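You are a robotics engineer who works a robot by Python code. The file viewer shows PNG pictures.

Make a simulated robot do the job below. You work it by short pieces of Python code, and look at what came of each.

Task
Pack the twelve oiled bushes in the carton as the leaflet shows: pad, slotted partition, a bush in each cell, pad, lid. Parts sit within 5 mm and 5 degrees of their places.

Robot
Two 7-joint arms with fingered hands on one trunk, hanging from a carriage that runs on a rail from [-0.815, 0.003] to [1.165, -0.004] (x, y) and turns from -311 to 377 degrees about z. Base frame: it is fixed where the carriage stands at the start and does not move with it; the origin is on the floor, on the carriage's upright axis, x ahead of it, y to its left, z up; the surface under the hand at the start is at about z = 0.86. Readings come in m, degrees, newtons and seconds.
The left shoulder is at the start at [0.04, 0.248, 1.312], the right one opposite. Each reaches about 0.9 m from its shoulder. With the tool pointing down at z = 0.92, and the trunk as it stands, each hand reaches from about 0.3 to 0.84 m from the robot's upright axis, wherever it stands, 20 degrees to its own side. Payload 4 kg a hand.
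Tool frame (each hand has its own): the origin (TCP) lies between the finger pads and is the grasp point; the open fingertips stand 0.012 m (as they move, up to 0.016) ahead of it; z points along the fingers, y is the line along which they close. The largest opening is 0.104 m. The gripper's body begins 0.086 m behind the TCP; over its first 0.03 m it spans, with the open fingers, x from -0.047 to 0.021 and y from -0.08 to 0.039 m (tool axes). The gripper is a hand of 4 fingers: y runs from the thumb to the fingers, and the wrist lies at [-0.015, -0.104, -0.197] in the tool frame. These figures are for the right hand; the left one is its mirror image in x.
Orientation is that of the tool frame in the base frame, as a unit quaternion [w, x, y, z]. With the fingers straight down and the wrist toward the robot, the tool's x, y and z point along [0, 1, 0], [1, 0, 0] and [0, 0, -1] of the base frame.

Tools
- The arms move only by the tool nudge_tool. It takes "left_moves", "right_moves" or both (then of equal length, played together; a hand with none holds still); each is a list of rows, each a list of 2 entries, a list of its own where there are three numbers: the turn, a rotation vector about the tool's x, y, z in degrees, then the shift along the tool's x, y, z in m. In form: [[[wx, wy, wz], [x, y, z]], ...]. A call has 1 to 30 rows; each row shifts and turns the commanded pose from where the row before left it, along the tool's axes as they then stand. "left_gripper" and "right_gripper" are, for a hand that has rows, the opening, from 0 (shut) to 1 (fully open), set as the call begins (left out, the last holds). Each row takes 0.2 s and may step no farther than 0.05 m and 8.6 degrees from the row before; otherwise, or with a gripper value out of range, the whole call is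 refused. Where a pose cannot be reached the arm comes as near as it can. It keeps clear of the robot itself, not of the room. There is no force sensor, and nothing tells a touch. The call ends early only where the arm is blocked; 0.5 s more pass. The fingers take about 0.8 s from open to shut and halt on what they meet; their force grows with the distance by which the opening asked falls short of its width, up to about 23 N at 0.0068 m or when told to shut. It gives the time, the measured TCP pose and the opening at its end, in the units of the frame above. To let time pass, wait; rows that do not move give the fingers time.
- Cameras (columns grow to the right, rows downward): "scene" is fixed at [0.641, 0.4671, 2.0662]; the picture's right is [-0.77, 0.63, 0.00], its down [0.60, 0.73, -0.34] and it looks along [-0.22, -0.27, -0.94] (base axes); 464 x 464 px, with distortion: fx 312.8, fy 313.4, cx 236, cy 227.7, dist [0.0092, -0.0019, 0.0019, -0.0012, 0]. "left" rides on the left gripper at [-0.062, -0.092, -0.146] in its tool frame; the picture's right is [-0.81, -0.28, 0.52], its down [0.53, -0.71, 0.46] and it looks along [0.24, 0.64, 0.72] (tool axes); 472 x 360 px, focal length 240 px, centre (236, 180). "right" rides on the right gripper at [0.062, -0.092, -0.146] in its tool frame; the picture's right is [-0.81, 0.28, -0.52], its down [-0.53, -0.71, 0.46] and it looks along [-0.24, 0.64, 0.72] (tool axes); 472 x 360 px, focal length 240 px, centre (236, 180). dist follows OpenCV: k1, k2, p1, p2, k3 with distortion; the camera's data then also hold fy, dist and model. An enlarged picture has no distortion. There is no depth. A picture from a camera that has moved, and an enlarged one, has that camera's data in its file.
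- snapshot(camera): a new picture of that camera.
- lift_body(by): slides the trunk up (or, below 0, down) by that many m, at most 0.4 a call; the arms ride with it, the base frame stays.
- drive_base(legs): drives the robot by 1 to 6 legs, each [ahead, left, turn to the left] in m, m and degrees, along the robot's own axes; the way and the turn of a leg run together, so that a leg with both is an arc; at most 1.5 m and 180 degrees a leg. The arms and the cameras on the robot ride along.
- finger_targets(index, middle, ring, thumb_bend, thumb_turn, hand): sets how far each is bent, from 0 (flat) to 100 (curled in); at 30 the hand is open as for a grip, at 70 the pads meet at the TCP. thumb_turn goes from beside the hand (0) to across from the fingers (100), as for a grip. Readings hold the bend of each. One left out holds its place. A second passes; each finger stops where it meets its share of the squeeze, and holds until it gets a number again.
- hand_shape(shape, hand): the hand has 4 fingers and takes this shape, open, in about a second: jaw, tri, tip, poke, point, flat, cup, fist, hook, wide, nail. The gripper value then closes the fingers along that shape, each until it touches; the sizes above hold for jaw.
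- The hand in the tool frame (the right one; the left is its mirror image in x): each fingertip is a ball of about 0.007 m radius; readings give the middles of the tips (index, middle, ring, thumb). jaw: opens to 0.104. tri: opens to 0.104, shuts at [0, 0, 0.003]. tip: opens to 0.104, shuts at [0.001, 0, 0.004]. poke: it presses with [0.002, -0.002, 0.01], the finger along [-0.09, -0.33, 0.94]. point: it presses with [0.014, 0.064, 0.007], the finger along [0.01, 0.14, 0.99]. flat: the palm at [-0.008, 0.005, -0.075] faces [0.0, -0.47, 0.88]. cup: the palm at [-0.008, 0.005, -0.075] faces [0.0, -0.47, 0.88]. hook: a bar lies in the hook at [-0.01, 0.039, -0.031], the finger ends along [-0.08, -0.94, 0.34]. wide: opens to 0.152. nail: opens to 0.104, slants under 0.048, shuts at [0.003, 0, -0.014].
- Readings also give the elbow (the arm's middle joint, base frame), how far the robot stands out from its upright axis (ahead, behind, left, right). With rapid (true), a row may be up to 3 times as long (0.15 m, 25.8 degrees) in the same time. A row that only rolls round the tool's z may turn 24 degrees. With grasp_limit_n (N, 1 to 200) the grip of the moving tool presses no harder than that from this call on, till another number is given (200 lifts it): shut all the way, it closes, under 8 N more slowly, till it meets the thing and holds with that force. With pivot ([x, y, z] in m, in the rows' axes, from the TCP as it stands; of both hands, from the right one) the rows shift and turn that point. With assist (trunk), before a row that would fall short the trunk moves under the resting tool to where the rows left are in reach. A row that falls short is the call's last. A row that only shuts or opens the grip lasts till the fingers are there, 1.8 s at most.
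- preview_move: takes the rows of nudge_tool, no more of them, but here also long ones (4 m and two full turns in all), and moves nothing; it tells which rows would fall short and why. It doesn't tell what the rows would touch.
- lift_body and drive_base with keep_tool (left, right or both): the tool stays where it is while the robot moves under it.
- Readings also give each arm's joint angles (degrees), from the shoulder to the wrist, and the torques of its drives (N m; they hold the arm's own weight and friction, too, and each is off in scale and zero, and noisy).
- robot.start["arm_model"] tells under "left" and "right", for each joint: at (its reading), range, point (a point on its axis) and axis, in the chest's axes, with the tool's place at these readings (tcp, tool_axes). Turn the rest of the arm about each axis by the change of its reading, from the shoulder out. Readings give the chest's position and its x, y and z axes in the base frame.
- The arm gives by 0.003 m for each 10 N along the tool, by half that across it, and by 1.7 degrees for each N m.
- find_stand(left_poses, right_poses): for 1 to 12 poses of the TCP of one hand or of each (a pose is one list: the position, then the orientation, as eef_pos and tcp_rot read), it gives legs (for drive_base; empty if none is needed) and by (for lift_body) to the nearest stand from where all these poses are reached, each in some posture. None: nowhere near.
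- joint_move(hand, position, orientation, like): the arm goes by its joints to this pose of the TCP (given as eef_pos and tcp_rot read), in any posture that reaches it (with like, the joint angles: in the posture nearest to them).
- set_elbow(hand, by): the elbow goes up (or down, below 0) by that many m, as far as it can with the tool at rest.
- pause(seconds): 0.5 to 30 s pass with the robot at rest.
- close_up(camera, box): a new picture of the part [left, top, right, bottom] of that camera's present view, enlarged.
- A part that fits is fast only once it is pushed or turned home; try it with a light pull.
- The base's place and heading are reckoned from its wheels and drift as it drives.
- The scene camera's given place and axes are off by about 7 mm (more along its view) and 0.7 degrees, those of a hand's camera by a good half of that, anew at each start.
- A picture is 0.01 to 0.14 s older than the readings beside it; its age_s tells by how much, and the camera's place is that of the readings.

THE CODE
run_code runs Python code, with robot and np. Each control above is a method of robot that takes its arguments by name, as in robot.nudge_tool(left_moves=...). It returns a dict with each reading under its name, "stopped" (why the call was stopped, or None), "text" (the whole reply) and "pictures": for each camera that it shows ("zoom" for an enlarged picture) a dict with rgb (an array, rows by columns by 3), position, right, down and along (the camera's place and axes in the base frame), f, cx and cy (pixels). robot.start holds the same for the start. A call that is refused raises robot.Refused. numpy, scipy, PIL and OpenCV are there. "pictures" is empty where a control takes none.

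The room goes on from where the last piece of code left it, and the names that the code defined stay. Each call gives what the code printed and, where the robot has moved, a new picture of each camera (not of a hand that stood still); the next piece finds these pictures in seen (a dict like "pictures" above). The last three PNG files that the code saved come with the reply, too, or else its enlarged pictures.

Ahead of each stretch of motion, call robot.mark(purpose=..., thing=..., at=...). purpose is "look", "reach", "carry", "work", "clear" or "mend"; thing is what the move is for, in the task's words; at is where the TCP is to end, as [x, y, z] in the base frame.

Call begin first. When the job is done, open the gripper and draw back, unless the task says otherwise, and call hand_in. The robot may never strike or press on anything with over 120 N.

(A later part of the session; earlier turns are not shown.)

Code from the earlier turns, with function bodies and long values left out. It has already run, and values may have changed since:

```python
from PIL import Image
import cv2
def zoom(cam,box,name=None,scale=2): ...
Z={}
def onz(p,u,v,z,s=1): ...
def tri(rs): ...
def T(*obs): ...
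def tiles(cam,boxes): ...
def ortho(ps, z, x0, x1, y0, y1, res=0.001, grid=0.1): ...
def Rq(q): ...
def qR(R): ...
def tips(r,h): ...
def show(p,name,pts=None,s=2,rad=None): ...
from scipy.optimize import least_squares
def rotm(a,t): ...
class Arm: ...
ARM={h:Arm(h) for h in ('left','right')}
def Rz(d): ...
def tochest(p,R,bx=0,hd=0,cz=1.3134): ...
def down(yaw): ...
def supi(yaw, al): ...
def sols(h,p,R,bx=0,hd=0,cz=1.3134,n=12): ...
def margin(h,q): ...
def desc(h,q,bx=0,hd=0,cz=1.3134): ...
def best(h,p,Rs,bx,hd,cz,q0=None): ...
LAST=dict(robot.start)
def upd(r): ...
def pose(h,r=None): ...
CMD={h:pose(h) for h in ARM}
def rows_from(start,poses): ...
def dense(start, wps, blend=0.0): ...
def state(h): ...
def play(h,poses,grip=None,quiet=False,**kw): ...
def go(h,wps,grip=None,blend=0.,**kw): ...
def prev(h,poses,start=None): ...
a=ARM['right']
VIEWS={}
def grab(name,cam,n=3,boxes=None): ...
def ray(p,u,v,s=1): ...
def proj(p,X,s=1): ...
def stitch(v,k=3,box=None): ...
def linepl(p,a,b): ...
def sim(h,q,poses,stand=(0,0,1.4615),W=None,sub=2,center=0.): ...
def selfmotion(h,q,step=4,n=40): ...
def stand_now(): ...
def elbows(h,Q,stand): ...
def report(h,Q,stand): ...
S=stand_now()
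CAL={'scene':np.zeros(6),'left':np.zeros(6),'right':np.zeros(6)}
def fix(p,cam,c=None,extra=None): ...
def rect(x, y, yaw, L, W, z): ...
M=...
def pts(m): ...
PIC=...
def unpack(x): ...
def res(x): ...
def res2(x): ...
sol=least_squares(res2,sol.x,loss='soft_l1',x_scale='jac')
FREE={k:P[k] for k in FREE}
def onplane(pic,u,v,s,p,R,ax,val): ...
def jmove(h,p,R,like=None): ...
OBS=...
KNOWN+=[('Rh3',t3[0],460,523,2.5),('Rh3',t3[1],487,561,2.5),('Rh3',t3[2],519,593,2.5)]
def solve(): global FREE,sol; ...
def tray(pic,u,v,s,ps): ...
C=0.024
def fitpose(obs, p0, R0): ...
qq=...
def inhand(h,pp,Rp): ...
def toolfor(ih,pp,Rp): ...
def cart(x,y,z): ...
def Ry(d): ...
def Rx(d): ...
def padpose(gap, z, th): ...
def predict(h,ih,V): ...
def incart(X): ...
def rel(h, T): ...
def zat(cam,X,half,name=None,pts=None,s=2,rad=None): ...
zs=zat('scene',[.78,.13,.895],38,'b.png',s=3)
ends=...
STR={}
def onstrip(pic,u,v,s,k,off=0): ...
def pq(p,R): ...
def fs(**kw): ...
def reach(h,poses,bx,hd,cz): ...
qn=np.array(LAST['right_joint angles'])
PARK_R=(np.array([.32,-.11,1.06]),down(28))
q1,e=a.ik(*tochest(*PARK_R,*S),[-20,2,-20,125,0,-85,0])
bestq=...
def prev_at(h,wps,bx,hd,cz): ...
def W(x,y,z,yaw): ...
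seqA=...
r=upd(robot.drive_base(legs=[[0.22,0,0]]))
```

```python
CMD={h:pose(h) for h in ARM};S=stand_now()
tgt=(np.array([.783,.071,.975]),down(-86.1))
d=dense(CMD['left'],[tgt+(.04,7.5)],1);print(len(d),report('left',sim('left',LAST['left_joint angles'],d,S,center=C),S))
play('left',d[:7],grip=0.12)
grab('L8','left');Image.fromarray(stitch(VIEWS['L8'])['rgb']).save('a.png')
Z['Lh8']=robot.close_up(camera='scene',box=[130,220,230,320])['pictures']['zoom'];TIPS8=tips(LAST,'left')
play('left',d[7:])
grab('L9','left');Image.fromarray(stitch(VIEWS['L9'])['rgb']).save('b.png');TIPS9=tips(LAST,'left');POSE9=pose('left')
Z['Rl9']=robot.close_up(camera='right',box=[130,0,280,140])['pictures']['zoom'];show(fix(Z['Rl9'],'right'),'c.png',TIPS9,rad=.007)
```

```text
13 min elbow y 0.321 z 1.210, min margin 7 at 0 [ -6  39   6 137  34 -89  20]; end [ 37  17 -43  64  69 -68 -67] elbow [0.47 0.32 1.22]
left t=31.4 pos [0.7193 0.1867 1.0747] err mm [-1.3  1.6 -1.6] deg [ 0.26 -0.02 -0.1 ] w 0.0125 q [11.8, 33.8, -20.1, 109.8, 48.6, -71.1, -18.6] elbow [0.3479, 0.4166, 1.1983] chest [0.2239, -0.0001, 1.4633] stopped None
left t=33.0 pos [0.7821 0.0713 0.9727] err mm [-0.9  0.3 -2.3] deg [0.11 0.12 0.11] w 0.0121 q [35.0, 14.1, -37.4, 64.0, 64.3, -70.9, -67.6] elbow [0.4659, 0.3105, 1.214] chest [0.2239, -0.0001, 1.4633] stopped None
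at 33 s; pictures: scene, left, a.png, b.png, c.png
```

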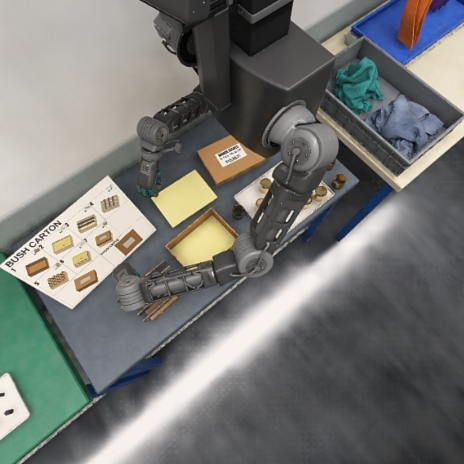

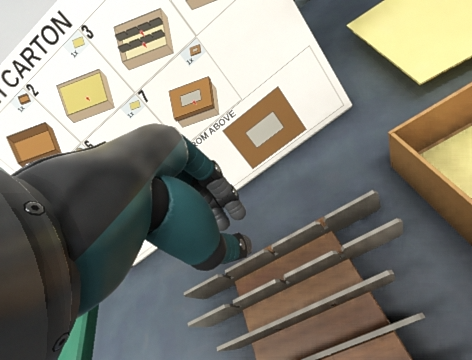

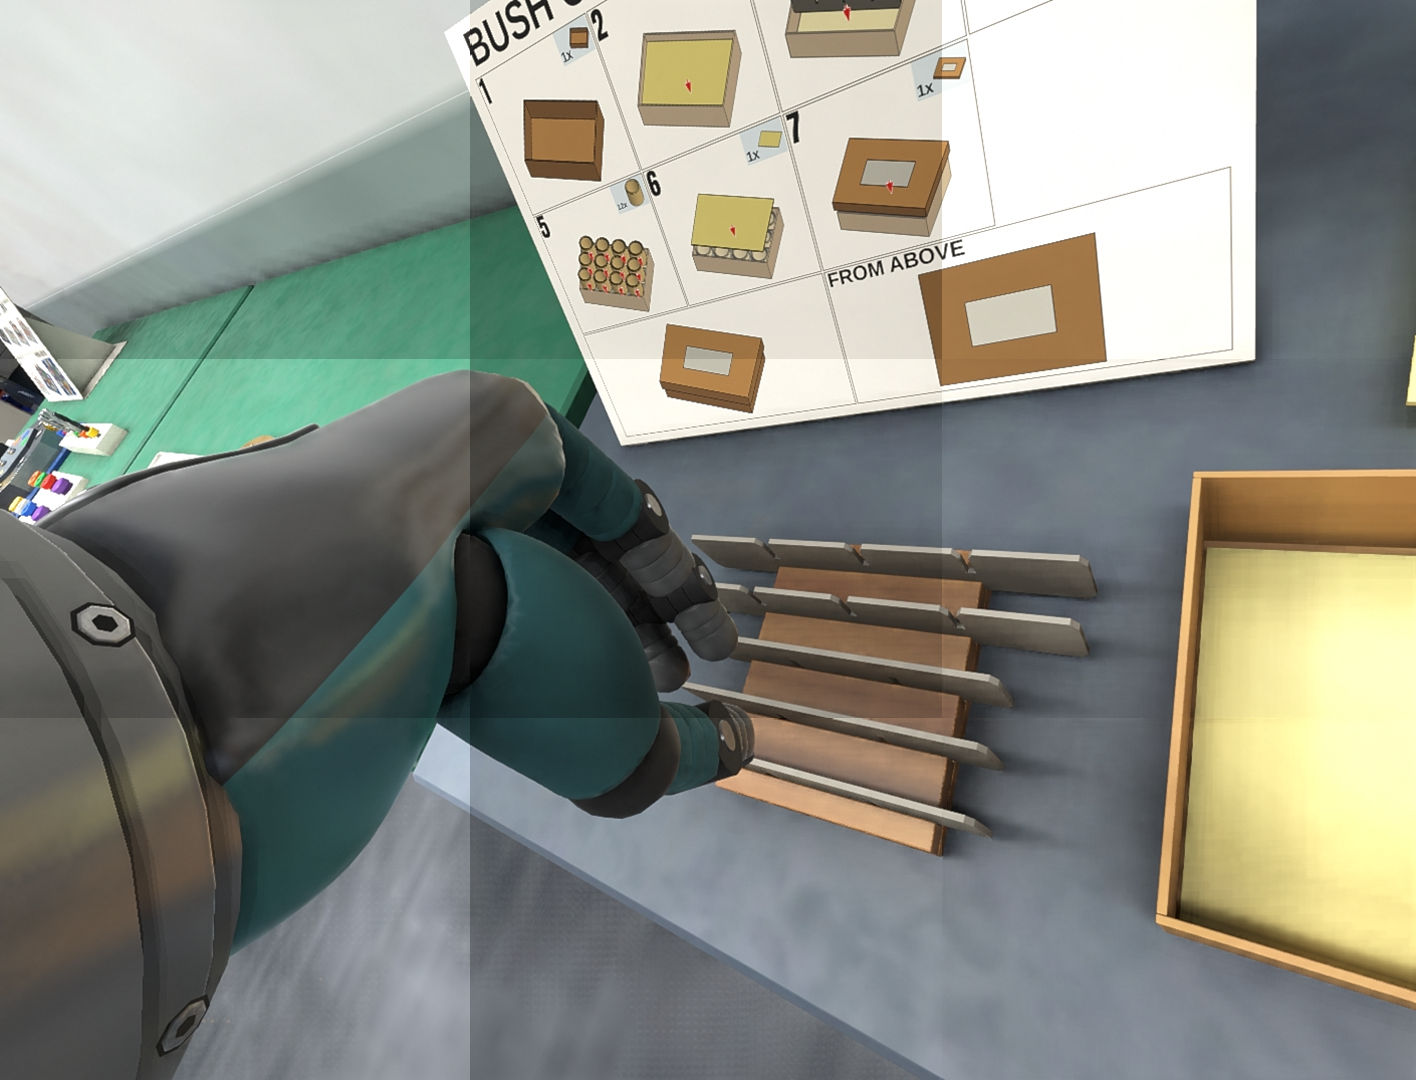

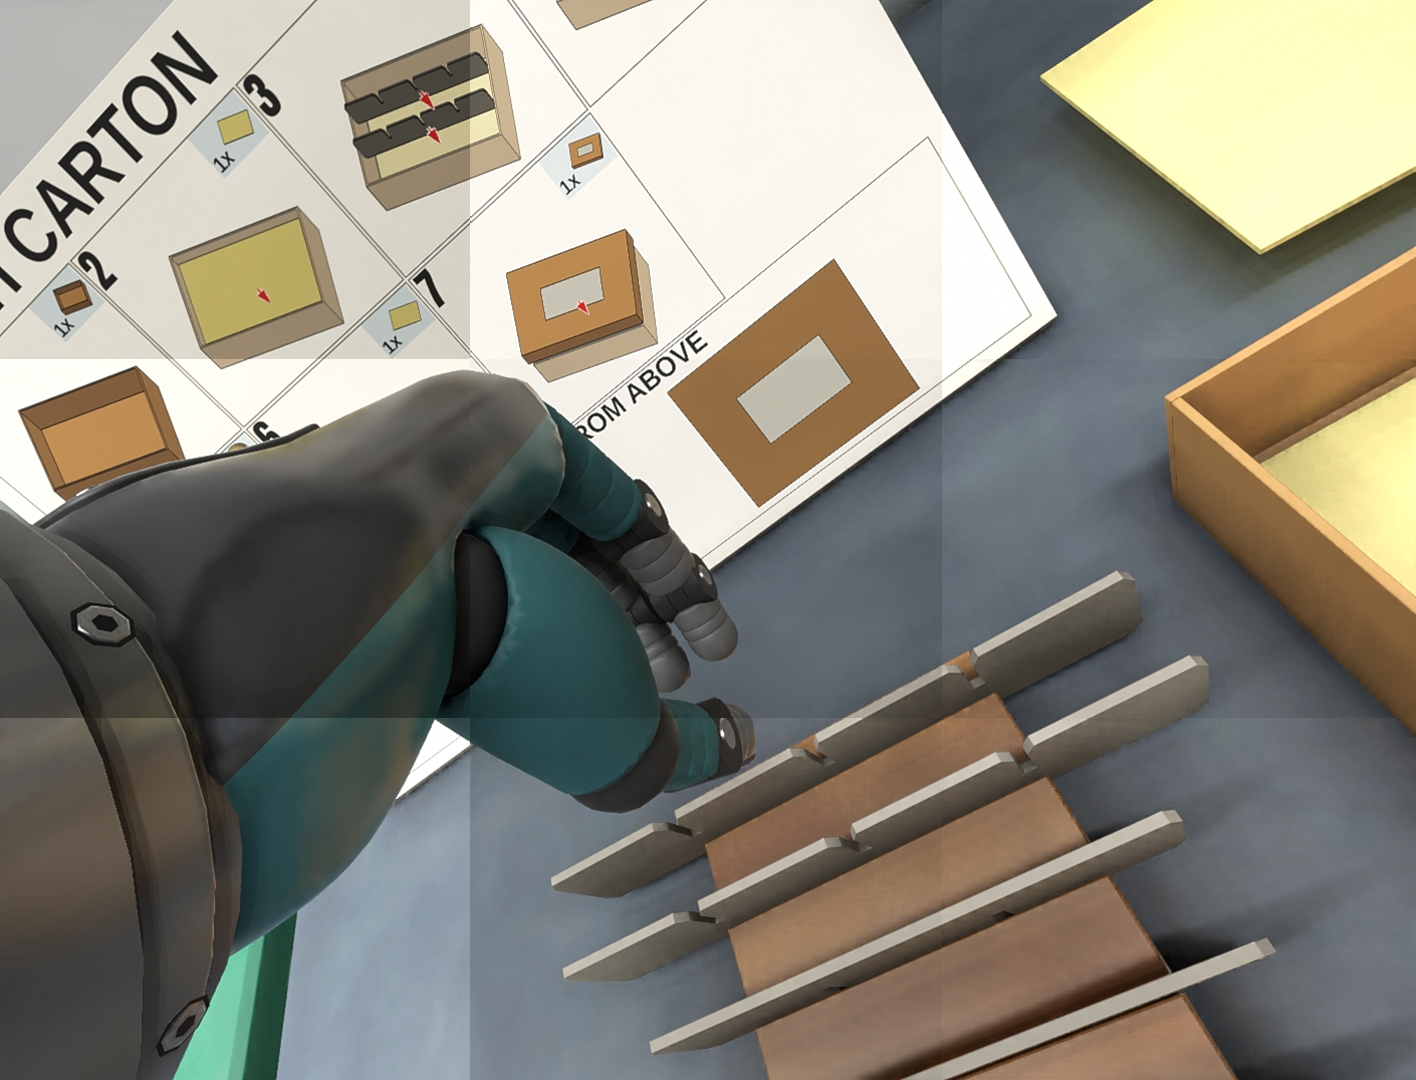

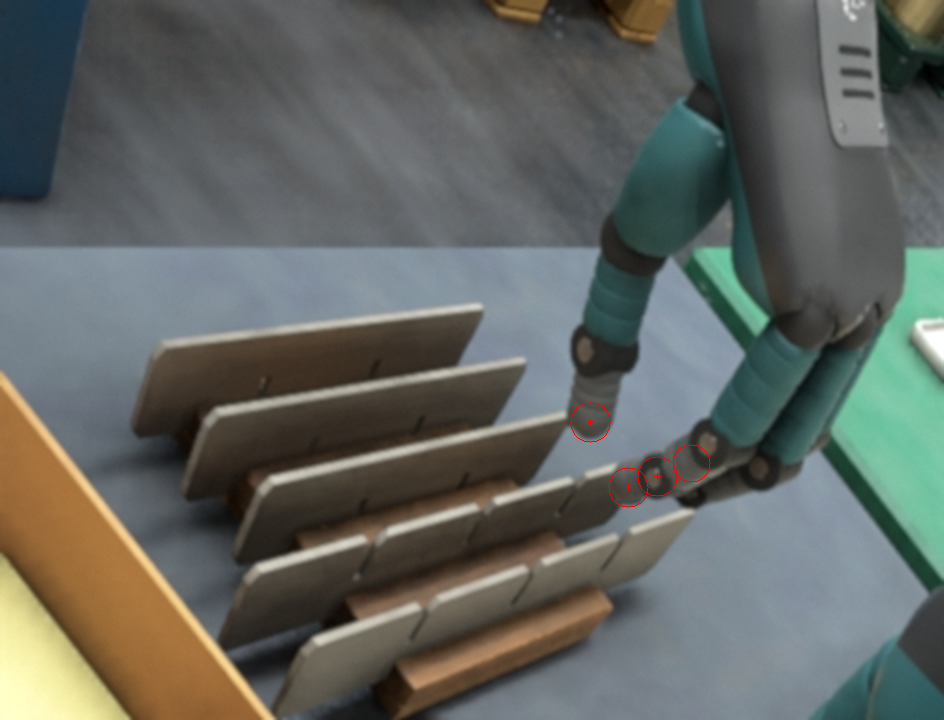

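```python
M.update(rx=qq[0],ry=qq[1],ryaw=-2.14,qx=.457,qy=-.111,qyaw=0,pt=.003)
pts0=pts
def pts(m,_f=pts0):
    P=_f(m)
    for k,X in zip('ABCD',rect(m['rx'],m['ry'],m['ryaw'],m['pL'],m['pW'],m['pz']-m['pt'])):P['r'+k]=X
    return P
for k in('R6','R7','L7','L8','L9'):PIC[k]=(stitch(VIEWS[k]),VIEWS[k]['cam'],1,k)
PIC['Rl9']=(Z['Rl9'],'right',2,'R7')
zs_raw=dict(zs);zs_raw.update({k:robot.start['pictures']['scene'][k] for k in('position','right','down','along')});PIC['zs']=(zs_raw,'scene',3,'S')
OBS+=[('R6','cC',307,194),('R6','cD',620,163),('R6','cA',771,349),('R6','cB',519,466),('R6','cbB',490,523),('R6','cbC',296,285),('R6','rC',442,598),('R6','rD',738,463),('R6','rB',637,908),('R6','lD',432,737),
('R7','cD',307,173),('R7','cA',517,440),('R7','rD',447,614),('R7','rA',644,931),('R7','s9',437,201),('R7','s4',621,179),('R7','s8',467,242),('R7','s3',647,210),('R7','s7',499,290),('R7','s2',672,242),('R7','s6',487,336),('R7','s1',720,266),('R7','s5',523,375),('R7','s0',745,297),
('L7','cD',1217,773),('L7','s0',1108,341),('L7','s1',1069,368),('L7','s2',1058,418),('L7','s3',1018,444),('L7','s4',980,471),('L7','s7',1249,586),('L7','s8',1199,617),('L7','s9',1148,645),
('L8','cA',1194,472),('L8','cD',1156,922),('L8','s0',694,537),('L8','s5',1079,558),('L8','s6',1071,621),('L8','s7',994,679),('L8','s8',984,748),('L8','s9',975,821),
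('L9','cA',1165,398),('L9','cbA',1174,497),('L9','rA',1040,77),('L9','rD',1260,248),('L9','s5',1118,575),('L9','s0',553,881),('L9','s6',1190,660),('L9','s1',564,972),('L9','s7',1167,816),('L9','s2',652,1046),('L9','s8',1259,945)]
for i,k in enumerate(ends): OBS+=[('zs','s%d'%i)+ends[k][0],('zs','s%d'%(i+5))+ends[k][1]]
KNOWN+=[('L9',TIPS9[0],712,633,3),('L9',TIPS9[1],662,666,3),('Rl9',TIPS9[3],591,422,2.5)]
mk=[k for k in M if k not in('ct','pt')];groups=['L','R','R1','R2','R3','R6','R7','L7','L8','L9'];POST={'R7','L7','L8','L9'}
def Gof(g,bx=.222):
    R=Rz(g[2]);c=np.array([bx,0,0]);return R,c-R@c+[g[0],g[1],g[3] if len(g)>3 else 0]
def mv(p,G):
    q=dict(p);q['position']=G[0]@p['position']+G[1]
    for k in('right','down','along'):q[k]=G[0]@p[k]
    return q
def unpack(x):
    m=dict(M);m.update(zip(mk,x));i=len(mk)
    cal={c:x[i+6*j:i+6*j+6] for j,c in enumerate(CAL)};i+=18
    ex={g:x[i+6*j:i+6*j+6] for j,g in enumerate(groups)};i+=6*len(groups)
    g=x[i:i+4];i+=4
    P=pts(m);P.update({k:np.r_[x[i+2*j:i+2*j+2],x[-1]] for j,k in enumerate(FREE)})
    return m,cal,ex,P,g
def res3(x):
    m,cal,ex,P,g=unpack(x);ps={k:fix(p,c,cal[c],ex.get(gr)) for k,(p,c,s,gr) in PIC.items()};G=Gof(g)
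    pw={k:(mv(p,G) if PIC[k][3] in POST else p) for k,p in ps.items()}
    r=[(proj(pw[k],P[n],PIC[k][2])[0]-[u,v])/1.5 for k,n,u,v in OBS]
    r+=[cal['scene']/[.006,.006,.012,.008,.008,.008]]+[cal[c]/[.003,.003,.006,.005,.005,.005] for c in('left','right')]+[e/[.0004,.0004,.0004,.001,.001,.001] for e in ex.values()]+[g/[.01,.005,1,.001]]
    r+=[(proj(ps[k] if k=='Rl9' else fix(PIC[k][0],PIC[k][1],cal[PIC[k][1]]),X,PIC[k][2])[0]-[u,v])/s for k,X,u,v,s in KNOWN]
    return np.concatenate(r)
def solve():
    global sol,FREE,GP
    x0=np.r_[[M[k] for k in mk],np.concatenate(list(CAL.values())),np.zeros(6*len(groups)+4),np.concatenate([v[:2] for v in FREE.values()]),.91]
    sol=least_squares(res3,x0,loss='soft_l1',x_scale='jac',max_nfev=30);m,cal,ex,P,g=unpack(sol.x)
    sd=np.sqrt(np.diag(np.linalg.inv(sol.jac.T@sol.jac)))
    print({k:(round(float(m[k]),4),round(float(s),4)) for k,s in zip(mk,sd)});print(cal);print({k:np.round(v*1e3,1) for k,v in ex.items()});print('drift',g)
    rr=res3(sol.x);print(np.round(rr[-2*len(KNOWN):],1));rr=rr[:2*len(OBS)].reshape(-1,2)*1.5
    print(np.sqrt((rr**2).mean()),[(o[:2],np.round(e,1)) for o,e in zip(OBS,rr) if np.abs(e).max()>2.5])
    M.update(m);CAL.update(cal);FREE={k:P[k] for k in FREE};GP=g
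solve();print(FREE)
```

```text
{'z0': (0.8602, 0.0008), 'cx': (0.5166, 0.0005), 'cy': (0.1036, 0.0004), 'cyaw': (3.7499, 0.1023), 'cL': (0.2311, 0.0005), 'cW': (0.1731, 0.0004), 'cH': (0.0599, 0.0005), 'px': (0.4332, 0.0004), 'py': (-0.1101, 0.0004), 'pyaw': (-0.116, 0.1182), 'pL': (0.2202, 0.0005), 'pW': (0.1632, 0.0005), 'pz': (0.8928, 0.0007), 'qx': (0.4568, 0.0005), 'qy': (-0.1104, 0.0005), 'qyaw': (-0.0988, 0.1595), 'lx': (0.1813, 0.0006), 'ly': (-0.1452, 0.0007), 'lyaw': (-9.4325, 0.1268), 'lL': (0.2388, 0.0007), 'lW': (0.1822, 0.0006), 'lH': (0.0281, 0.0007), 'rx': (0.4587, 0.0006), 'ry': (-0.1087, 0.0006), 'ryaw': (-2.0884, 0.1799)}
{'scene': array([-0.0117,  0.0002,  0.0099, -0.001 ,  0.0008, -0.0004]), 'left': array([ 0.0011, -0.0019, -0.0081, -0.0009, -0.0003,  0.0002]), 'right': array([ 0.0026,  0.001 ,  0.0042, -0.0022, -0.0028, -0.0068])}
{'L': array([-0.1, -0.2, -0.2,  0.4,  0.1, -0.6]), 'R': array([-0.1, -0.2,  0.2,  0.3,  0.4,  0.4]), 'R1': array([-0.5,  0.1, -0.2, -0.2, -1.5, -0.1]), 'R2': array([ 0.2, -0.1, -0. , -0. ,  0.3,  0.5]), 'R3': array([-0.5,  0.5, -0. , -0.3, -0.6, -0.6]), 'R6': array([ 0.1,  0.9, -0.1, -1. ,  0. , -0.4]), 'R7': array([ 0. , -0.2,  0.2,  0.5,  0. ,  0.1]), 'L7': array([-0.1,  0.7, -0.1, -2.2, -0.3,  0.3]), 'L8': array([-0.1,  0. ,  0. ,  0. , -0.2,  0.4]), 'L9': array([-0. , -0.4,  0.2,  0.7, -0. , -0.1])}
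drift [-0.0009 -0.0003 -0.0796  0.0001]
[ 0.3  0.1 -0.7  0.3  0.1 -0.   0.8 -0.5  1.7 -0.6 -0.3  0.1 -1.2 -1.7  0.2  0.1 -0.5  0.5  0.   0.  -0.2 -0.4 -0.4 -0.3  3.1 -0.2  2.8 -0.1 -0.7 -0.4]
1.523579736112883 [(('Lcart', 'cbC'), array([-2.6,  0.2])), (('Rcart', 'cB'), array([ 0.8, -4.7])), (('Rcart', 'cbB'), array([-5.1,  0.2])), (('lid', 'lbC'), array([-1.1, -4.4])), (('R1', 'cB'), array([ 1.4, -3.5])), (('R1', 'lbD'), array([-3.5, -0. ])), (('R2', 'cbC'), array([4.5, 0.2])), (('rack', 's0'), array([-0.5, -2.8])), (('Rrack', 's6'), array([ 4. , -2.1])), (('Rrack', 's7'), array([-1.7,  3.4])), (('Lrack', 's8'), array([2.9, 1.6])), (('Lrack', 's9'), array([ 0.3, -2.8])), (('Rrack', 's9'), array([-1.4,  3. ])), (('Rh3', 'lD'), array([1. , 2.5])), (('R6', 'cbB'), array([-5. ,  2.3])), (('R6', 'cbC'), array([-1.2, -2.7])), (('R7', 's7'), array([ 0.4, -8.6])), (('R7', 's6'), array([ 5.2, -3.2])), (('R7', 's5'), array([ 3.1, -0.2])), (('L7', 's8'), array([0.2, 2.7])), (('L7', 's9'), array([-0.6,  4.8])), (('L8', 's7'), array([-2.7, -0.6])), (('L8', 's8'), array([-4.5, -1.8])), (('L8', 's9'), array([-9.3, -1.8])), (('zs', 's7'), array([3.3, 0.9]))]
{'s0': array([0.8908, 0.0778, 0.9093]), 's1': array([0.8887, 0.1078, 0.9093]), 's2': array([0.8584, 0.1359, 0.9093]), 's3': array([0.8567, 0.1657, 0.9093]), 's4': array([0.8548, 0.1956, 0.9093]), 's5': array([0.6752, 0.0636, 0.9093]), 's6': array([0.6729, 0.0935, 0.9093]), 's7': array([0.6992, 0.1253, 0.9093]), 's8': array([0.6972, 0.1551, 0.9093]), 's9': array([0.6956, 0.1852, 0.9093])}
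at 33 s; pictures: none, as the robot has not moved
```

```python
GW=Gof(np.r_[GP[:3],0])
def pose(h,r=None):
    r=r or LAST
    return GW[0]@np.array(r[h+'_eef_pos'],float)+GW[1],GW[0]@Rq(r[h+'_tcp_rot'])
def tips(r,h):
    p,R=pose(h,r);return p+np.array(r[h+'_fingertips'])@R.T
def wfix(p,cam): 
    q=fix(p,cam);return q if cam=='scene' else mv(q,GW)
CMD={h:(GW[0]@p+GW[1],GW[0]@R) for h,(p,R) in CMD.items()}
def jmove(h,p,R,like=None):
    kw={} if like is None else dict(like=[float(x) for x in like])
    r=upd(robot.joint_move(hand=h,position=[float(x) for x in GW[0].T@(np.array(p)-GW[1])],orientation=qR(GW[0].T@R),**kw))
    CMD[h]=(np.array(p,float),R) if not r['stopped'] else pose(h);state(h);return r
def draw(p,name,segs=(),pts=None,s=2,rad=None):
    im=np.array(Image.fromarray(p['rgb']).resize((p['rgb'].shape[1]*s,p['rgb'].shape[0]*s),Image.LANCZOS))
    for poly in segs:
        poly=np.array(poly)
        if (((poly-p['position'])@p['along'])<.02).any():continue
        uv=proj(p,poly,s);cv2.polylines(im,[np.round(uv*16).astype(np.int32)],False,(255,0,0),1,cv2.LINE_AA,4)
    if pts is not None:
        for X,(u,v) in zip(np.atleast_2d(pts),proj(p,pts,s)):
            if abs(u)>1e4 or abs(v)>1e4: continue
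            cv2.drawMarker(im,(int(round(u)),int(round(v))),(255,0,0),cv2.MARKER_CROSS,7,1)
            if rad: cv2.circle(im,(int(round(u)),int(round(v))),int(abs(rad*p['f']*s/((X-p['position'])@p['along']))),(255,0,0),1)
    Image.fromarray(im).save(name)
def zat(cam,X,half=None,name=None,pts=None,s=2,rad=None,segs=()):
    full=wfix(robot.snapshot(camera=cam)['pictures'][cam],cam);uv=proj(full,X);H,W=full['rgb'].shape[:2]
    u,v=(uv.min(0)+uv.max(0))/2;ext=(uv.max(0)-uv.min(0))/2
    hw=half or max(ext[0],ext[1]*W/H)*1.08+4;hw=min(hw,W/2);hh=hw*H/W
    u=min(max(u,hw),W-hw);v=min(max(v,hh),H-hh)
    p=wfix(robot.close_up(camera=cam,box=[int(u-hw),int(v-hh),int(u+hw),int(v+hh)])['pictures']['zoom'],cam)
    if name:draw(p,name,segs,pts,s,rad)
    return p
ZT=FREE['s0'][2]
for i,k in enumerate(ends):
    A_,B_=FREE['s%d'%i],FREE['s%d'%(i+5)];STR[k]=((A_+B_)/2,np.degrees(np.arctan2(*(A_-B_)[1::-1])))
print(STR)
def strip_outline(long,side=0.,H=.045):
    L=.222 if long else .165;h=L/2
    if long:
        top=[];
        for c in(-.057,0,.057):top+=[(c-.005,0),(c-.0023,-.005),(c-.0023,-H/2),(c+.0023,-H/2),(c+.0023,-.005),(c+.005,0)]
        o=[(-h,-.005),(-h+.003,0)]+top+[(h-.003,0),(h,-.005),(h,-H+.005),(h-.005,-H),(-h+.005,-H),(-h,-H+.005),(-h,-.005)]
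    else:
        b=[]
        for c in(.0285,-.0285):b+=[(c+.005,-H),(c+.0023,-H+.005),(c+.0023,-H/2),(c-.0023,-H/2),(c-.0023,-H+.005),(c-.005,-H)]
        o=[(-h,-.005),(-h+.003,0),(h-.003,0),(h,-.005),(h,-H+.005),(h-.005,-H)]+b+[(-h+.005,-H),(-h,-H+.005),(-h,-.005)]
    return np.array([[x,side,z] for x,z in o])
def at(T,V): return T[0]+np.array(V)@T[1].T
c,yaw=STR['L1'];SP=(c,Rz(yaw))
GX=-.0055;GD=.007
TG=(at(SP,[[GX,0,-GD]])[0],down(yaw-90))
robot.mark(purpose='reach',thing='long partition strip',at=TG[0].tolist())
go('left',[(TG[0]+[0,0,.02],TG[1],.025),TG+(.01,)],blend=.5)
print(LAST['left_fingertips'],(tips(LAST,'left')-SP[0])@SP[1])
ol=at(SP,strip_outline(True,.002))
zat('left',ol,None,'a.png',tips(LAST,'left'),segs=[ol],s=3);zat('right',ol,None,'b.png',tips(LAST,'left'),rad=.007,segs=[at(SP,strip_outline(True,-.002))])
```

```text
{'L1': (array([0.783 , 0.0707, 0.9093]), np.float64(3.7611965161841407)), 'L2': (array([0.7808, 0.1006, 0.9093]), np.float64(3.801398833849556)), 'S1': (array([0.7788, 0.1306, 0.9093]), np.float64(3.796107612260031)), 'S2': (array([0.7769, 0.1604, 0.9093]), np.float64(3.803498646738539)), 'S3': (array([0.7752, 0.1904, 0.9093]), np.float64(3.733692293848099))}
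left t=34.3 pos [0.7764 0.071  0.9003] err mm [-1.1  0.6 -2. ] deg [-0.    0.11 -0.29] w 0.0121 q [35.2, 9.1, -37.4, 48.5, 65.5, -64.0, -79.1] elbow [0.4708, 0.2814, 1.2124] chest [0.224, -0.0001, 1.4633] stopped None
[[-0.0064, 0.0132, 0.0044], [0.0114, 0.0125, 0.0042], [0.0269, 0.0143, -0.0003], [0.0001, -0.014, 0.0039]] [[-0.0131 -0.0125 -0.0133]
 [ 0.0047 -0.0119 -0.0132]
 [ 0.0202 -0.0138 -0.0087]
 [-0.0064  0.0147 -0.0129]]
at 34 s; pictures: scene, left, a.png, b.png
```

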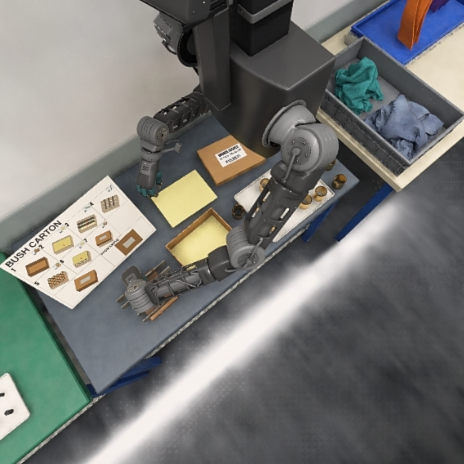

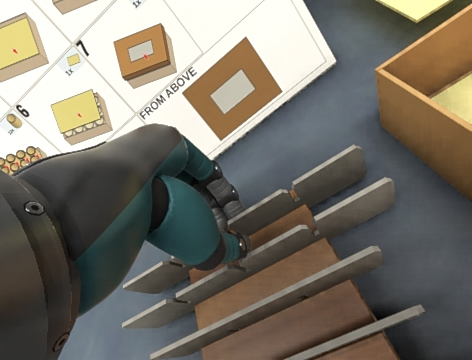

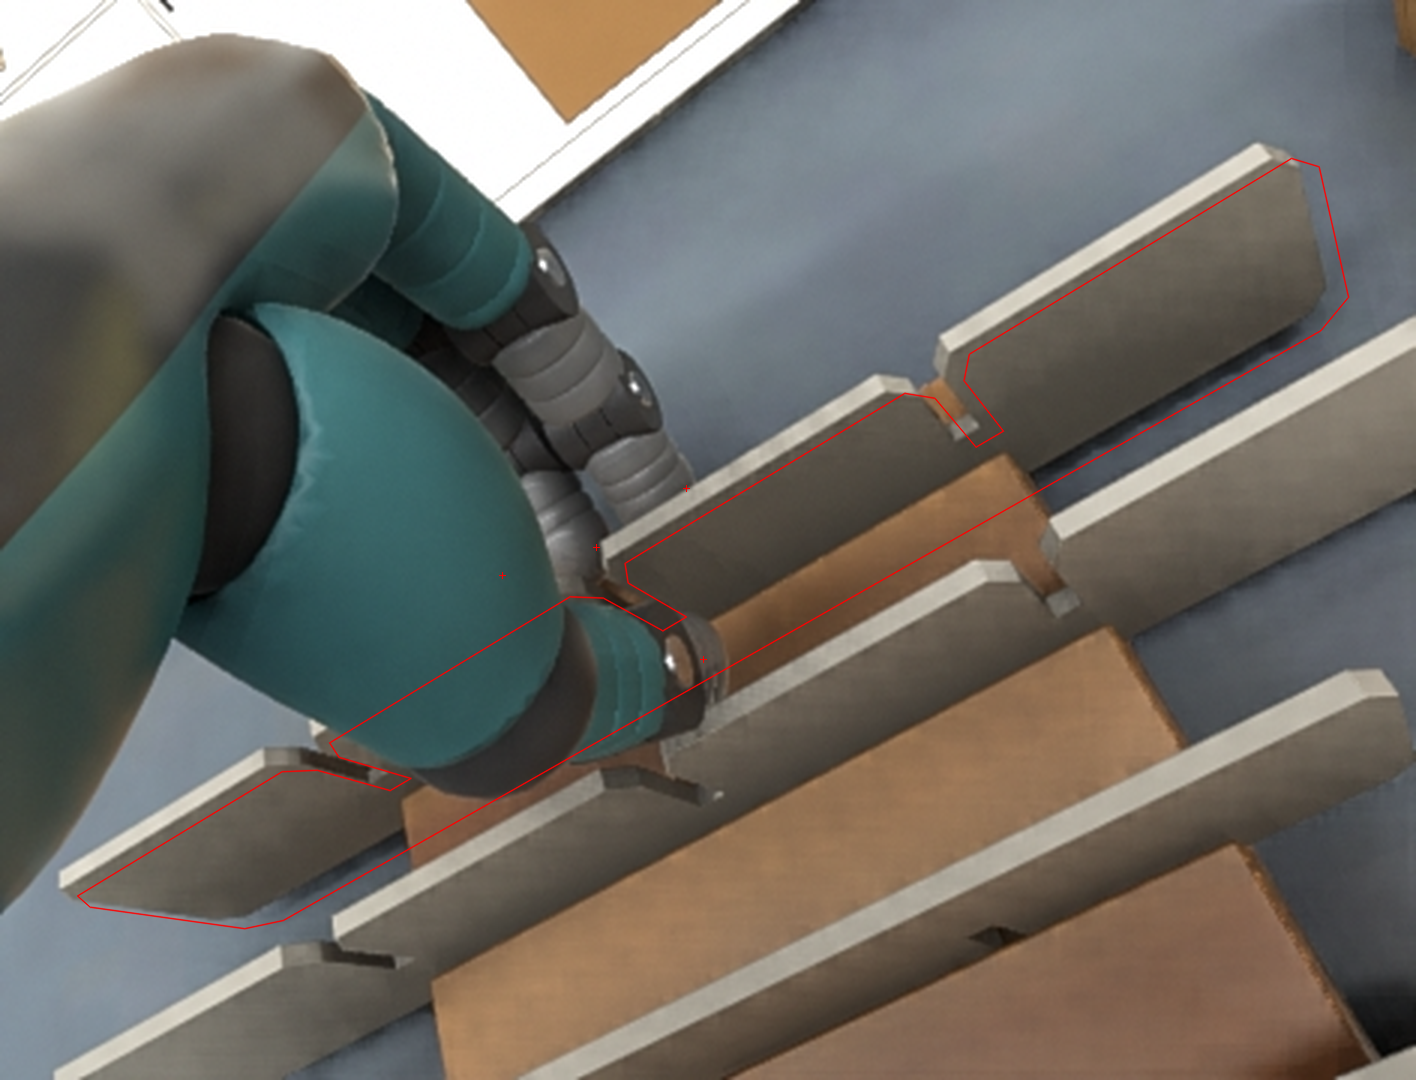

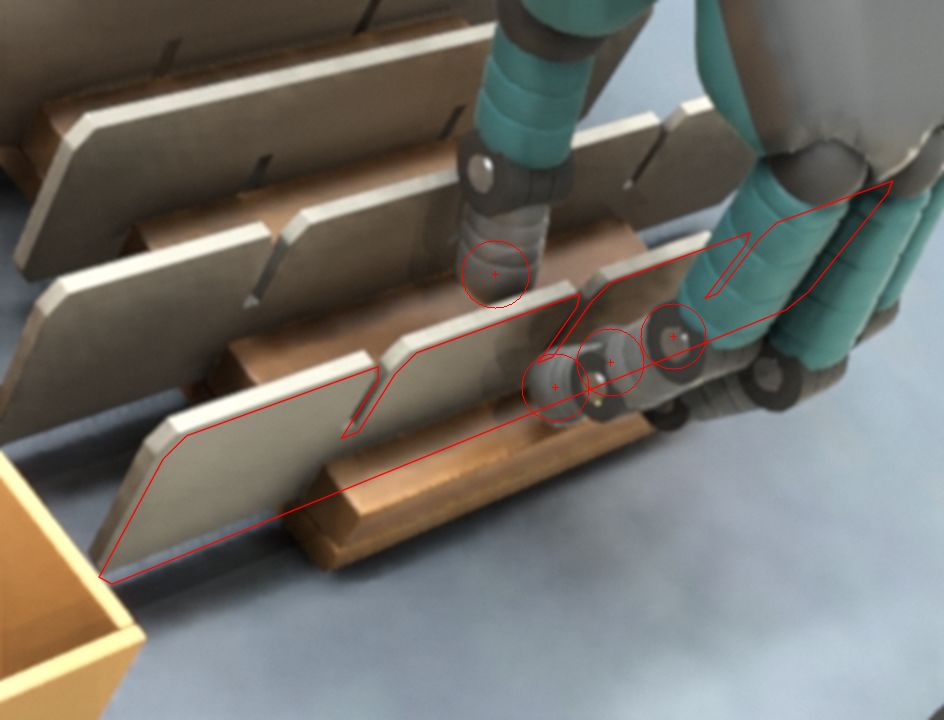

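```python
def zat(cam,X,half=None,name=None,pts=None,s=2,rad=None,segs=()):
    full=wfix(robot.snapshot(camera=cam)['pictures'][cam],cam);uv=proj(full,X);H,W=full['rgb'].shape[:2]
    u,v=(uv.min(0)+uv.max(0))/2;ext=(uv.max(0)-uv.min(0))/2
    hw=half or max(ext[0],ext[1]*W/H)*1.08+4;hw=min(hw,W/2);hh=hw*H/W
    u=min(max(u,hw),W-hw);v=min(max(v,hh),H-hh)
    raw=robot.close_up(camera=cam,box=[int(u-hw),int(v-hh),int(u+hw),int(v+hh)])['pictures']['zoom']
    p=wfix(raw,cam);p['raw']=raw
    if name:draw(p,name,segs,pts,s,rad)
    return p
zl=zat('left',ol);zr=zat('right',ol)
PIC['L10']=(zl['raw'],'left',3,'L10');PIC['R10']=(zr['raw'],'right',2,'R7');groups.append('L10');POST.add('L10')
unpack0=unpack
def unpack(x,_f=unpack0):
    m,cal,ex,P,g=_f(x)
    for k,i in(('L1',0),('L2',1)):
        A_,B_=P['s%d'%i],P['s%d'%(i+5)];c=(A_+B_)/2;e=(A_-B_)/np.linalg.norm(A_-B_)
        for v in(-62,-52,-5,5,52,62):P['%s_%d'%(k,v)]=c+e*v/1000
    return m,cal,ex,P,g
OBS=[o for o in OBS if o[:2] not in[('L8','s9'),('R7','s7'),('R7','s6'),('L8','s8')]]
OBS+=[('L10','s5',1266,151),('L10','s0',62,879),('L10','s7',1355,681),('L10','L1_-62',946,341),('L10','L1_-52',886,383),('L10','L1_-5',604,548),('L10','L1_62',264,756),('L10','L2_-62',1052,522),('L10','L2_-52',980,571),('L10','L2_5',604,779),('L10','L2_52',337,925),('L10','L2_62',282,957),
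('R10','s5',172,421),('R10','L1_-62',368,358),('R10','L1_-52',403,344),('R10','L1_-5',568,286),('R10','L1_5',602,274),('R10','s6',60,283),('R10','L2_-62',263,230),('R10','L2_-52',307,215),('R10','s7',89,119),('R10','cA',146,637)]
def res3(x,_f=res3):
    r=_f(x);i=2*len(OBS)+6;r[i:i+12]*=.4;return r
solve();print(FREE)
```

```text
{'z0': (0.8604, 0.0007), 'cx': (0.5164, 0.0004), 'cy': (0.1035, 0.0004), 'cyaw': (3.7859, 0.1056), 'cL': (0.231, 0.0004), 'cW': (0.1731, 0.0003), 'cH': (0.0599, 0.0005), 'px': (0.4332, 0.0004), 'py': (-0.1101, 0.0004), 'pyaw': (-0.0785, 0.121), 'pL': (0.2201, 0.0005), 'pW': (0.1631, 0.0004), 'pz': (0.893, 0.0006), 'qx': (0.4567, 0.0004), 'qy': (-0.1103, 0.0005), 'qyaw': (-0.0767, 0.1603), 'lx': (0.1815, 0.0006), 'ly': (-0.1453, 0.0007), 'lyaw': (-9.4014, 0.1289), 'lL': (0.2387, 0.0007), 'lW': (0.1821, 0.0006), 'lH': (0.028, 0.0007), 'rx': (0.4588, 0.0006), 'ry': (-0.109, 0.0006), 'ryaw': (-2.0719, 0.1891)}
{'scene': array([-0.0118,  0.0002,  0.0107, -0.0007,  0.0008, -0.001 ]), 'left': array([ 0.0018, -0.002 , -0.0086, -0.0011, -0.0017,  0.0001]), 'right': array([ 0.0025,  0.0013,  0.0042, -0.0013, -0.0023, -0.0072])}
{'L': array([-0.1, -0.2, -0.1,  0.4,  0.2, -0.4]), 'R': array([-0.2, -0.2,  0.1,  0.4,  0. ,  0.5]), 'R1': array([-0.5,  0.1, -0.1, -0.2, -1.7, -0. ]), 'R2': array([ 0.2, -0.1, -0. , -0.1,  0.2,  0.6]), 'R3': array([-0.6,  0.5, -0.1, -0.4, -0.8, -0.6]), 'R6': array([ 0.1,  0.9, -0.1, -1. , -0. , -0.5]), 'R7': array([ 0.2, -0.1,  0.2,  0.6,  0.9,  0.1]), 'L7': array([-0.2,  0.7, -0.1, -1.5, -0.5,  0.5]), 'L8': array([-0.2,  0.1,  0.1, -0.1, -0.3,  0.5]), 'L9': array([-0.3, -0.4,  0.3,  1.2, -0.3,  0.3]), 'L10': array([ 1.8, -0.1, -0.2, -0.1,  0.7, -1. ])}
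drift [-0.0012 -0.001   0.0034 -0.0001]
[ 0.4  0.1 -0.7  0.3  0.1  0.   0.6 -0.7  1.6 -0.8 -0.5 -0.  -1.2 -1.7 -0.1  0.2 -0.8  0.5  0.1  0.1 -0.2 -0.3 -0.3 -0.2  2.7 -0.1  2.4 -0.1 -1.4 -0.4]
1.4224805399287999 [(('Rcart', 'cB'), array([ 1.1, -4.5])), (('Rcart', 'cbB'), array([-5. ,  0.5])), (('lid', 'lbC'), array([-1.1, -4.4])), (('R1', 'cB'), array([ 1.6, -3.5])), (('R1', 'lbD'), array([-3.5, -0.1])), (('R2', 'cbC'), array([4.4, 0.3])), (('rack', 's0'), array([-0.6, -3.7])), (('Rrack', 's6'), array([ 2.7, -3.1])), (('Rrack', 's7'), array([-1.5,  2.5])), (('Lrack', 's8'), array([3. , 1.1])), (('Lrack', 's9'), array([ 0.3, -3.5])), (('R6', 'cbB'), array([-5.1,  2.2])), (('R6', 'cbC'), array([-1.3, -2.8])), (('L7', 's8'), array([-0. ,  2.5])), (('L7', 's9'), array([-0.9,  4.5])), (('L8', 's7'), array([-4.1, -1.1])), (('L9', 's6'), array([ 3.2, -0.8])), (('zs', 's5'), array([2.9, 0.2])), (('zs', 's6'), array([2.6, 2. ])), (('zs', 's7'), array([2.7, 1.5])), (('L10', 'L1_-52'), array([-4.4, -1.2])), (('L10', 'L2_-62'), array([2.8, 3.7])), (('L10', 'L2_-52'), array([ 1.1, -4.3])), (('R10', 's5'), array([1. , 2.5])), (('R10', 's6'), array([4.2, 3.2]))]
{'s0': array([0.8901, 0.0779, 0.9098]), 's1': array([0.8882, 0.1083, 0.9098]), 's2': array([0.8578, 0.1361, 0.9098]), 's3': array([0.8561, 0.1659, 0.9098]), 's4': array([0.8542, 0.1958, 0.9098]), 's5': array([0.6745, 0.0641, 0.9098]), 's6': array([0.6724, 0.094 , 0.9098]), 's7': array([0.699 , 0.1255, 0.9098]), 's8': array([0.6968, 0.1551, 0.9098]), 's9': array([0.6953, 0.1852, 0.9098])}
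at 34 s; pictures: 295_zoom.png, 297_zoom.png
```

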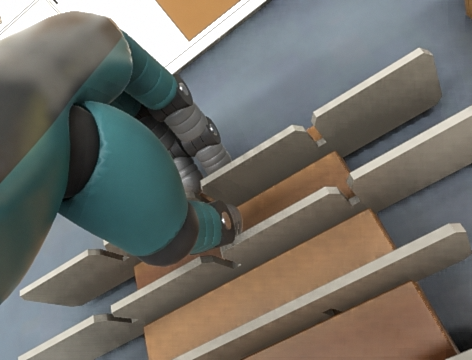

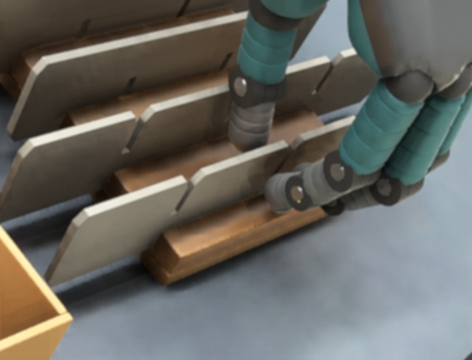

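```python
def res3(x,_f=res3):
    r=_f(x);i=2*len(OBS)+18;r[i:i+6*len(groups)]*=.5;return r
solve()
GW0=GW;GW=Gof(np.r_[GP[:3],0])
CMD={h:(GW[0]@GW0[0].T@(p-GW0[1])+GW[1],GW[0]@GW0[0].T@R) for h,(p,R) in CMD.items()}
for i,k in enumerate(ends):
    A_,B_=FREE['s%d'%i],FREE['s%d'%(i+5)];STR[k]=((A_+B_)/2,np.degrees(np.arctan2(*(A_-B_)[1::-1])))
print(STR);ZT=FREE['s0'][2]
c,yaw=STR['L1'];SP=(c,Rz(yaw));print((tips(LAST,'left')-SP[0])@SP[1])
ol=at(SP,strip_outline(True,.002))
zl=zat('left',ol,None,'a.png',tips(LAST,'left'),segs=[ol],s=3)
```

```text
{'z0': (0.8606, 0.0008), 'cx': (0.5164, 0.0005), 'cy': (0.1035, 0.0005), 'cyaw': (3.8302, 0.1244), 'cL': (0.2309, 0.0005), 'cW': (0.173, 0.0004), 'cH': (0.0599, 0.0005), 'px': (0.4333, 0.0004), 'py': (-0.11, 0.0005), 'pyaw': (-0.0387, 0.1384), 'pL': (0.22, 0.0005), 'pW': (0.163, 0.0005), 'pz': (0.8933, 0.0007), 'qx': (0.4569, 0.0005), 'qy': (-0.1102, 0.0006), 'qyaw': (-0.0343, 0.1739), 'lx': (0.1817, 0.0006), 'ly': (-0.1454, 0.0007), 'lyaw': (-9.354, 0.1443), 'lL': (0.2386, 0.0007), 'lW': (0.182, 0.0006), 'lH': (0.0281, 0.0007), 'rx': (0.4589, 0.0006), 'ry': (-0.109, 0.0007), 'ryaw': (-1.9675, 0.2003)}
{'scene': array([-0.0112,  0.0003,  0.0111, -0.0006,  0.0003, -0.0015]), 'left': array([ 0.0019, -0.002 , -0.0089, -0.0016, -0.0016, -0.0006]), 'right': array([ 0.0027,  0.0013,  0.0043, -0.0006, -0.002 , -0.0079])}
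{'L': array([-0.3, -0.3, -0.1,  0.2,  0.1, -0.5]), 'R': array([-0.8, -0.2,  0.3,  0.5,  0.2,  0.8]), 'R1': array([-0.5,  0.1, -0.2, -0.4, -2. ,  0.1]), 'R2': array([ 0.2,  0.1, -0.1, -0.7,  0.2,  1.3]), 'R3': array([-0.9,  0.8, -0.2, -0.9, -1. , -1. ]), 'R6': array([ 0.2,  1. , -0.4, -1.3, -0.3, -1.2]), 'R7': array([-0.1,  0. ,  0.6,  1.2,  0.7, -0.1]), 'L7': array([-0.4,  1. , -0.3, -1.5, -1.1,  0.7]), 'L8': array([-0.3,  0.2,  0.3,  0.1, -0.6,  1.2]), 'L9': array([-0.5, -0.4,  0.5,  1.4, -0.5,  0.5]), 'L10': array([ 1.5, -0.3, -0.4, -0.2,  1.4, -2. ])}
drift [-0.0012 -0.0008 -0.0115 -0.0001]
[ 0.5  0.1 -0.5  0.4  0.2  0.1  0.2 -0.5  1.2 -0.5 -0.5 -0.  -1.1 -1.7 -0.3  0.1 -1.   0.5  0.3  0.2  0.  -0.2 -0.1 -0.1  2.5 -0.2  2.2 -0.2 -1.2 -0.1]
1.3817771248616963 [(('Lcart', 'cbC'), array([-2.6,  0.1])), (('Rcart', 'cB'), array([ 1.3, -3.7])), (('Rcart', 'cbB'), array([-4.9,  1.3])), (('lid', 'lbC'), array([-1.1, -4.5])), (('R1', 'cB'), array([ 1.7, -3.5])), (('R1', 'lbD'), array([-3.4, -0.1])), (('R2', 'cbC'), array([3.9, 0.2])), (('rack', 's0'), array([-0.5, -3.6])), (('Rrack', 's6'), array([ 2.9, -3.1])), (('Rrack', 's7'), array([-1.5,  2.5])), (('Lrack', 's8'), array([3. , 1.1])), (('Lrack', 's9'), array([ 0.4, -3.5])), (('R6', 'cbB'), array([-5.3,  1.8])), (('R6', 'cbC'), array([-1.2, -3.2])), (('L7', 's9'), array([-0.8,  4. ])), (('L8', 's7'), array([-3.9, -1.2])), (('L9', 's6'), array([ 3.5, -0.8])), (('zs', 's5'), array([2.9, 0.1])), (('zs', 's7'), array([2.8, 1.3])), (('L10', 'L1_-52'), array([-4.2, -1. ])), (('L10', 'L2_-62'), array([2.9, 3.9])), (('L10', 'L2_-52'), array([ 1.2, -4.1])), (('R10', 's6'), array([4.1, 2.9]))]
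{'L1': (array([0.7821, 0.0712, 0.9101]), np.float64(3.729101780454786)), 'L2': (array([0.7801, 0.1014, 0.9101]), np.float64(3.8343935415702743)), 'S1': (array([0.7782, 0.131 , 0.9101]), np.float64(3.8660066031559)), 'S2': (array([0.7763, 0.1607, 0.9101]), np.float64(3.9135676368098533)), 'S3': (array([0.7745, 0.1906, 0.9101]), np.float64(3.851440118892928))}
[[-0.0126 -0.0129 -0.0142]
 [ 0.0052 -0.0123 -0.014 ]
 [ 0.0208 -0.0141 -0.0096]
 [-0.006   0.0142 -0.0137]]
at 34 s; pictures: a.png
```

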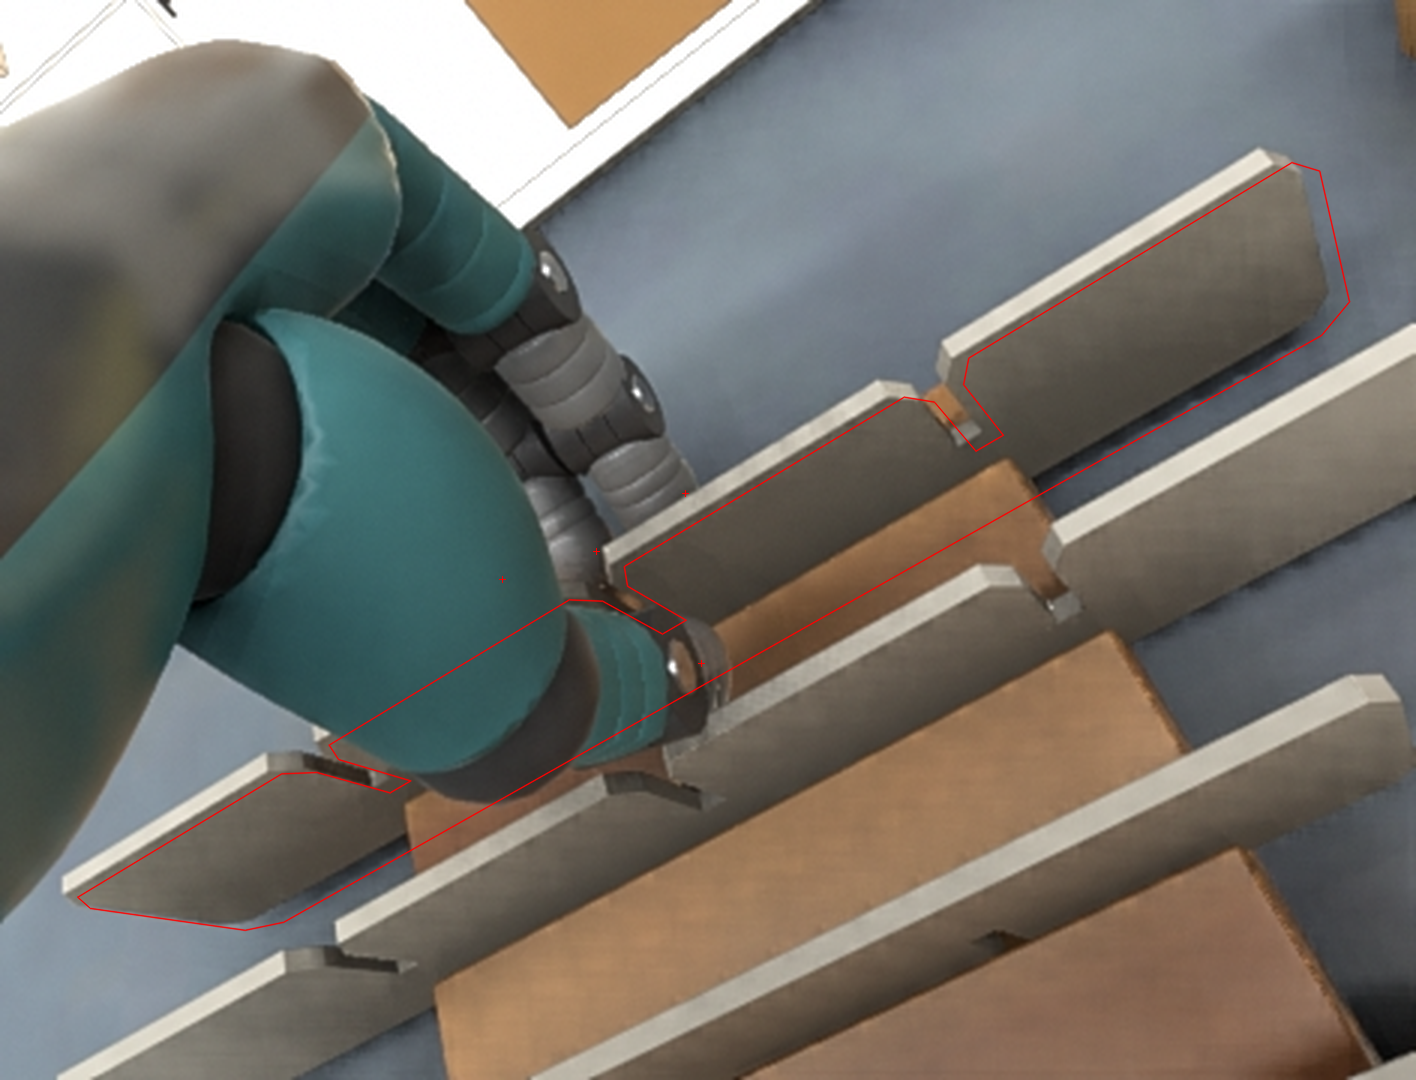

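```python
play('left',[CMD['left']],grip=0,grasp_limit_n=8);print(LAST['left_fingertips'])
IH=inhand('left',*SP);PICK=pose('left')
robot.mark(purpose='carry',thing='long partition strip',at=cart(-.005,-.0285,.903).tolist())
p,R=CMD['left']
go('left',[(p+[0,0,.024],R,.008),(p+[0,0,.075],R,.025)],blend=.5);print(LAST['left_fingertips'])
def held(h,ih): p,R=pose(h);return p+R@ih[0],R@ih[1]
Tn=held('left',IH)
zl=zat('left',at(Tn,strip_outline(True)),None,'a.png',segs=[at(Tn,strip_outline(True,.0018))],s=3)
zr=zat('right',at(Tn,strip_outline(True)),None,'b.png',segs=[at(Tn,strip_outline(True,-.0018))],s=3)
zs=zat('scene',at(Tn,strip_outline(True)),45,'c.png',segs=[at(Tn,strip_outline(True,.0018))])
```

```text
left t=35.4 pos [0.776  0.0711 0.9005] err mm [-1.1  0.6 -1.8] deg [ 0.11  0.12 -0.29] w 0.0 q [35.2, 9.1, -37.4, 48.6, 65.5, -64.0, -79.1] elbow [0.4702, 0.2838, 1.2141] chest [0.224, -0.0001, 1.4633] stopped None
[[-0.0057, 0.0074, 0.0033], [0.0111, 0.0076, 0.0037], [0.0275, 0.0049, 0.0003], [-0.0002, -0.0084, 0.0035]]
left t=37.7 pos [0.777  0.0704 0.9775] err mm [-0.1 -0.1  0.2] deg [ 0.11  0.12 -0.29] w 0.0004 q [34.2, 14.5, -36.9, 65.5, 64.0, -71.7, -67.4] elbow [0.4653, 0.311, 1.2133] chest [0.224, -0.0001, 1.4633] stopped None
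[[-0.0046, 0.0067, 0.0037], [0.011, 0.0062, 0.0039], [0.027, 0.0044, -0.0003], [0.0012, -0.0074, 0.003]]
at 38 s; pictures: scene, left, a.png, b.png, c.png
```

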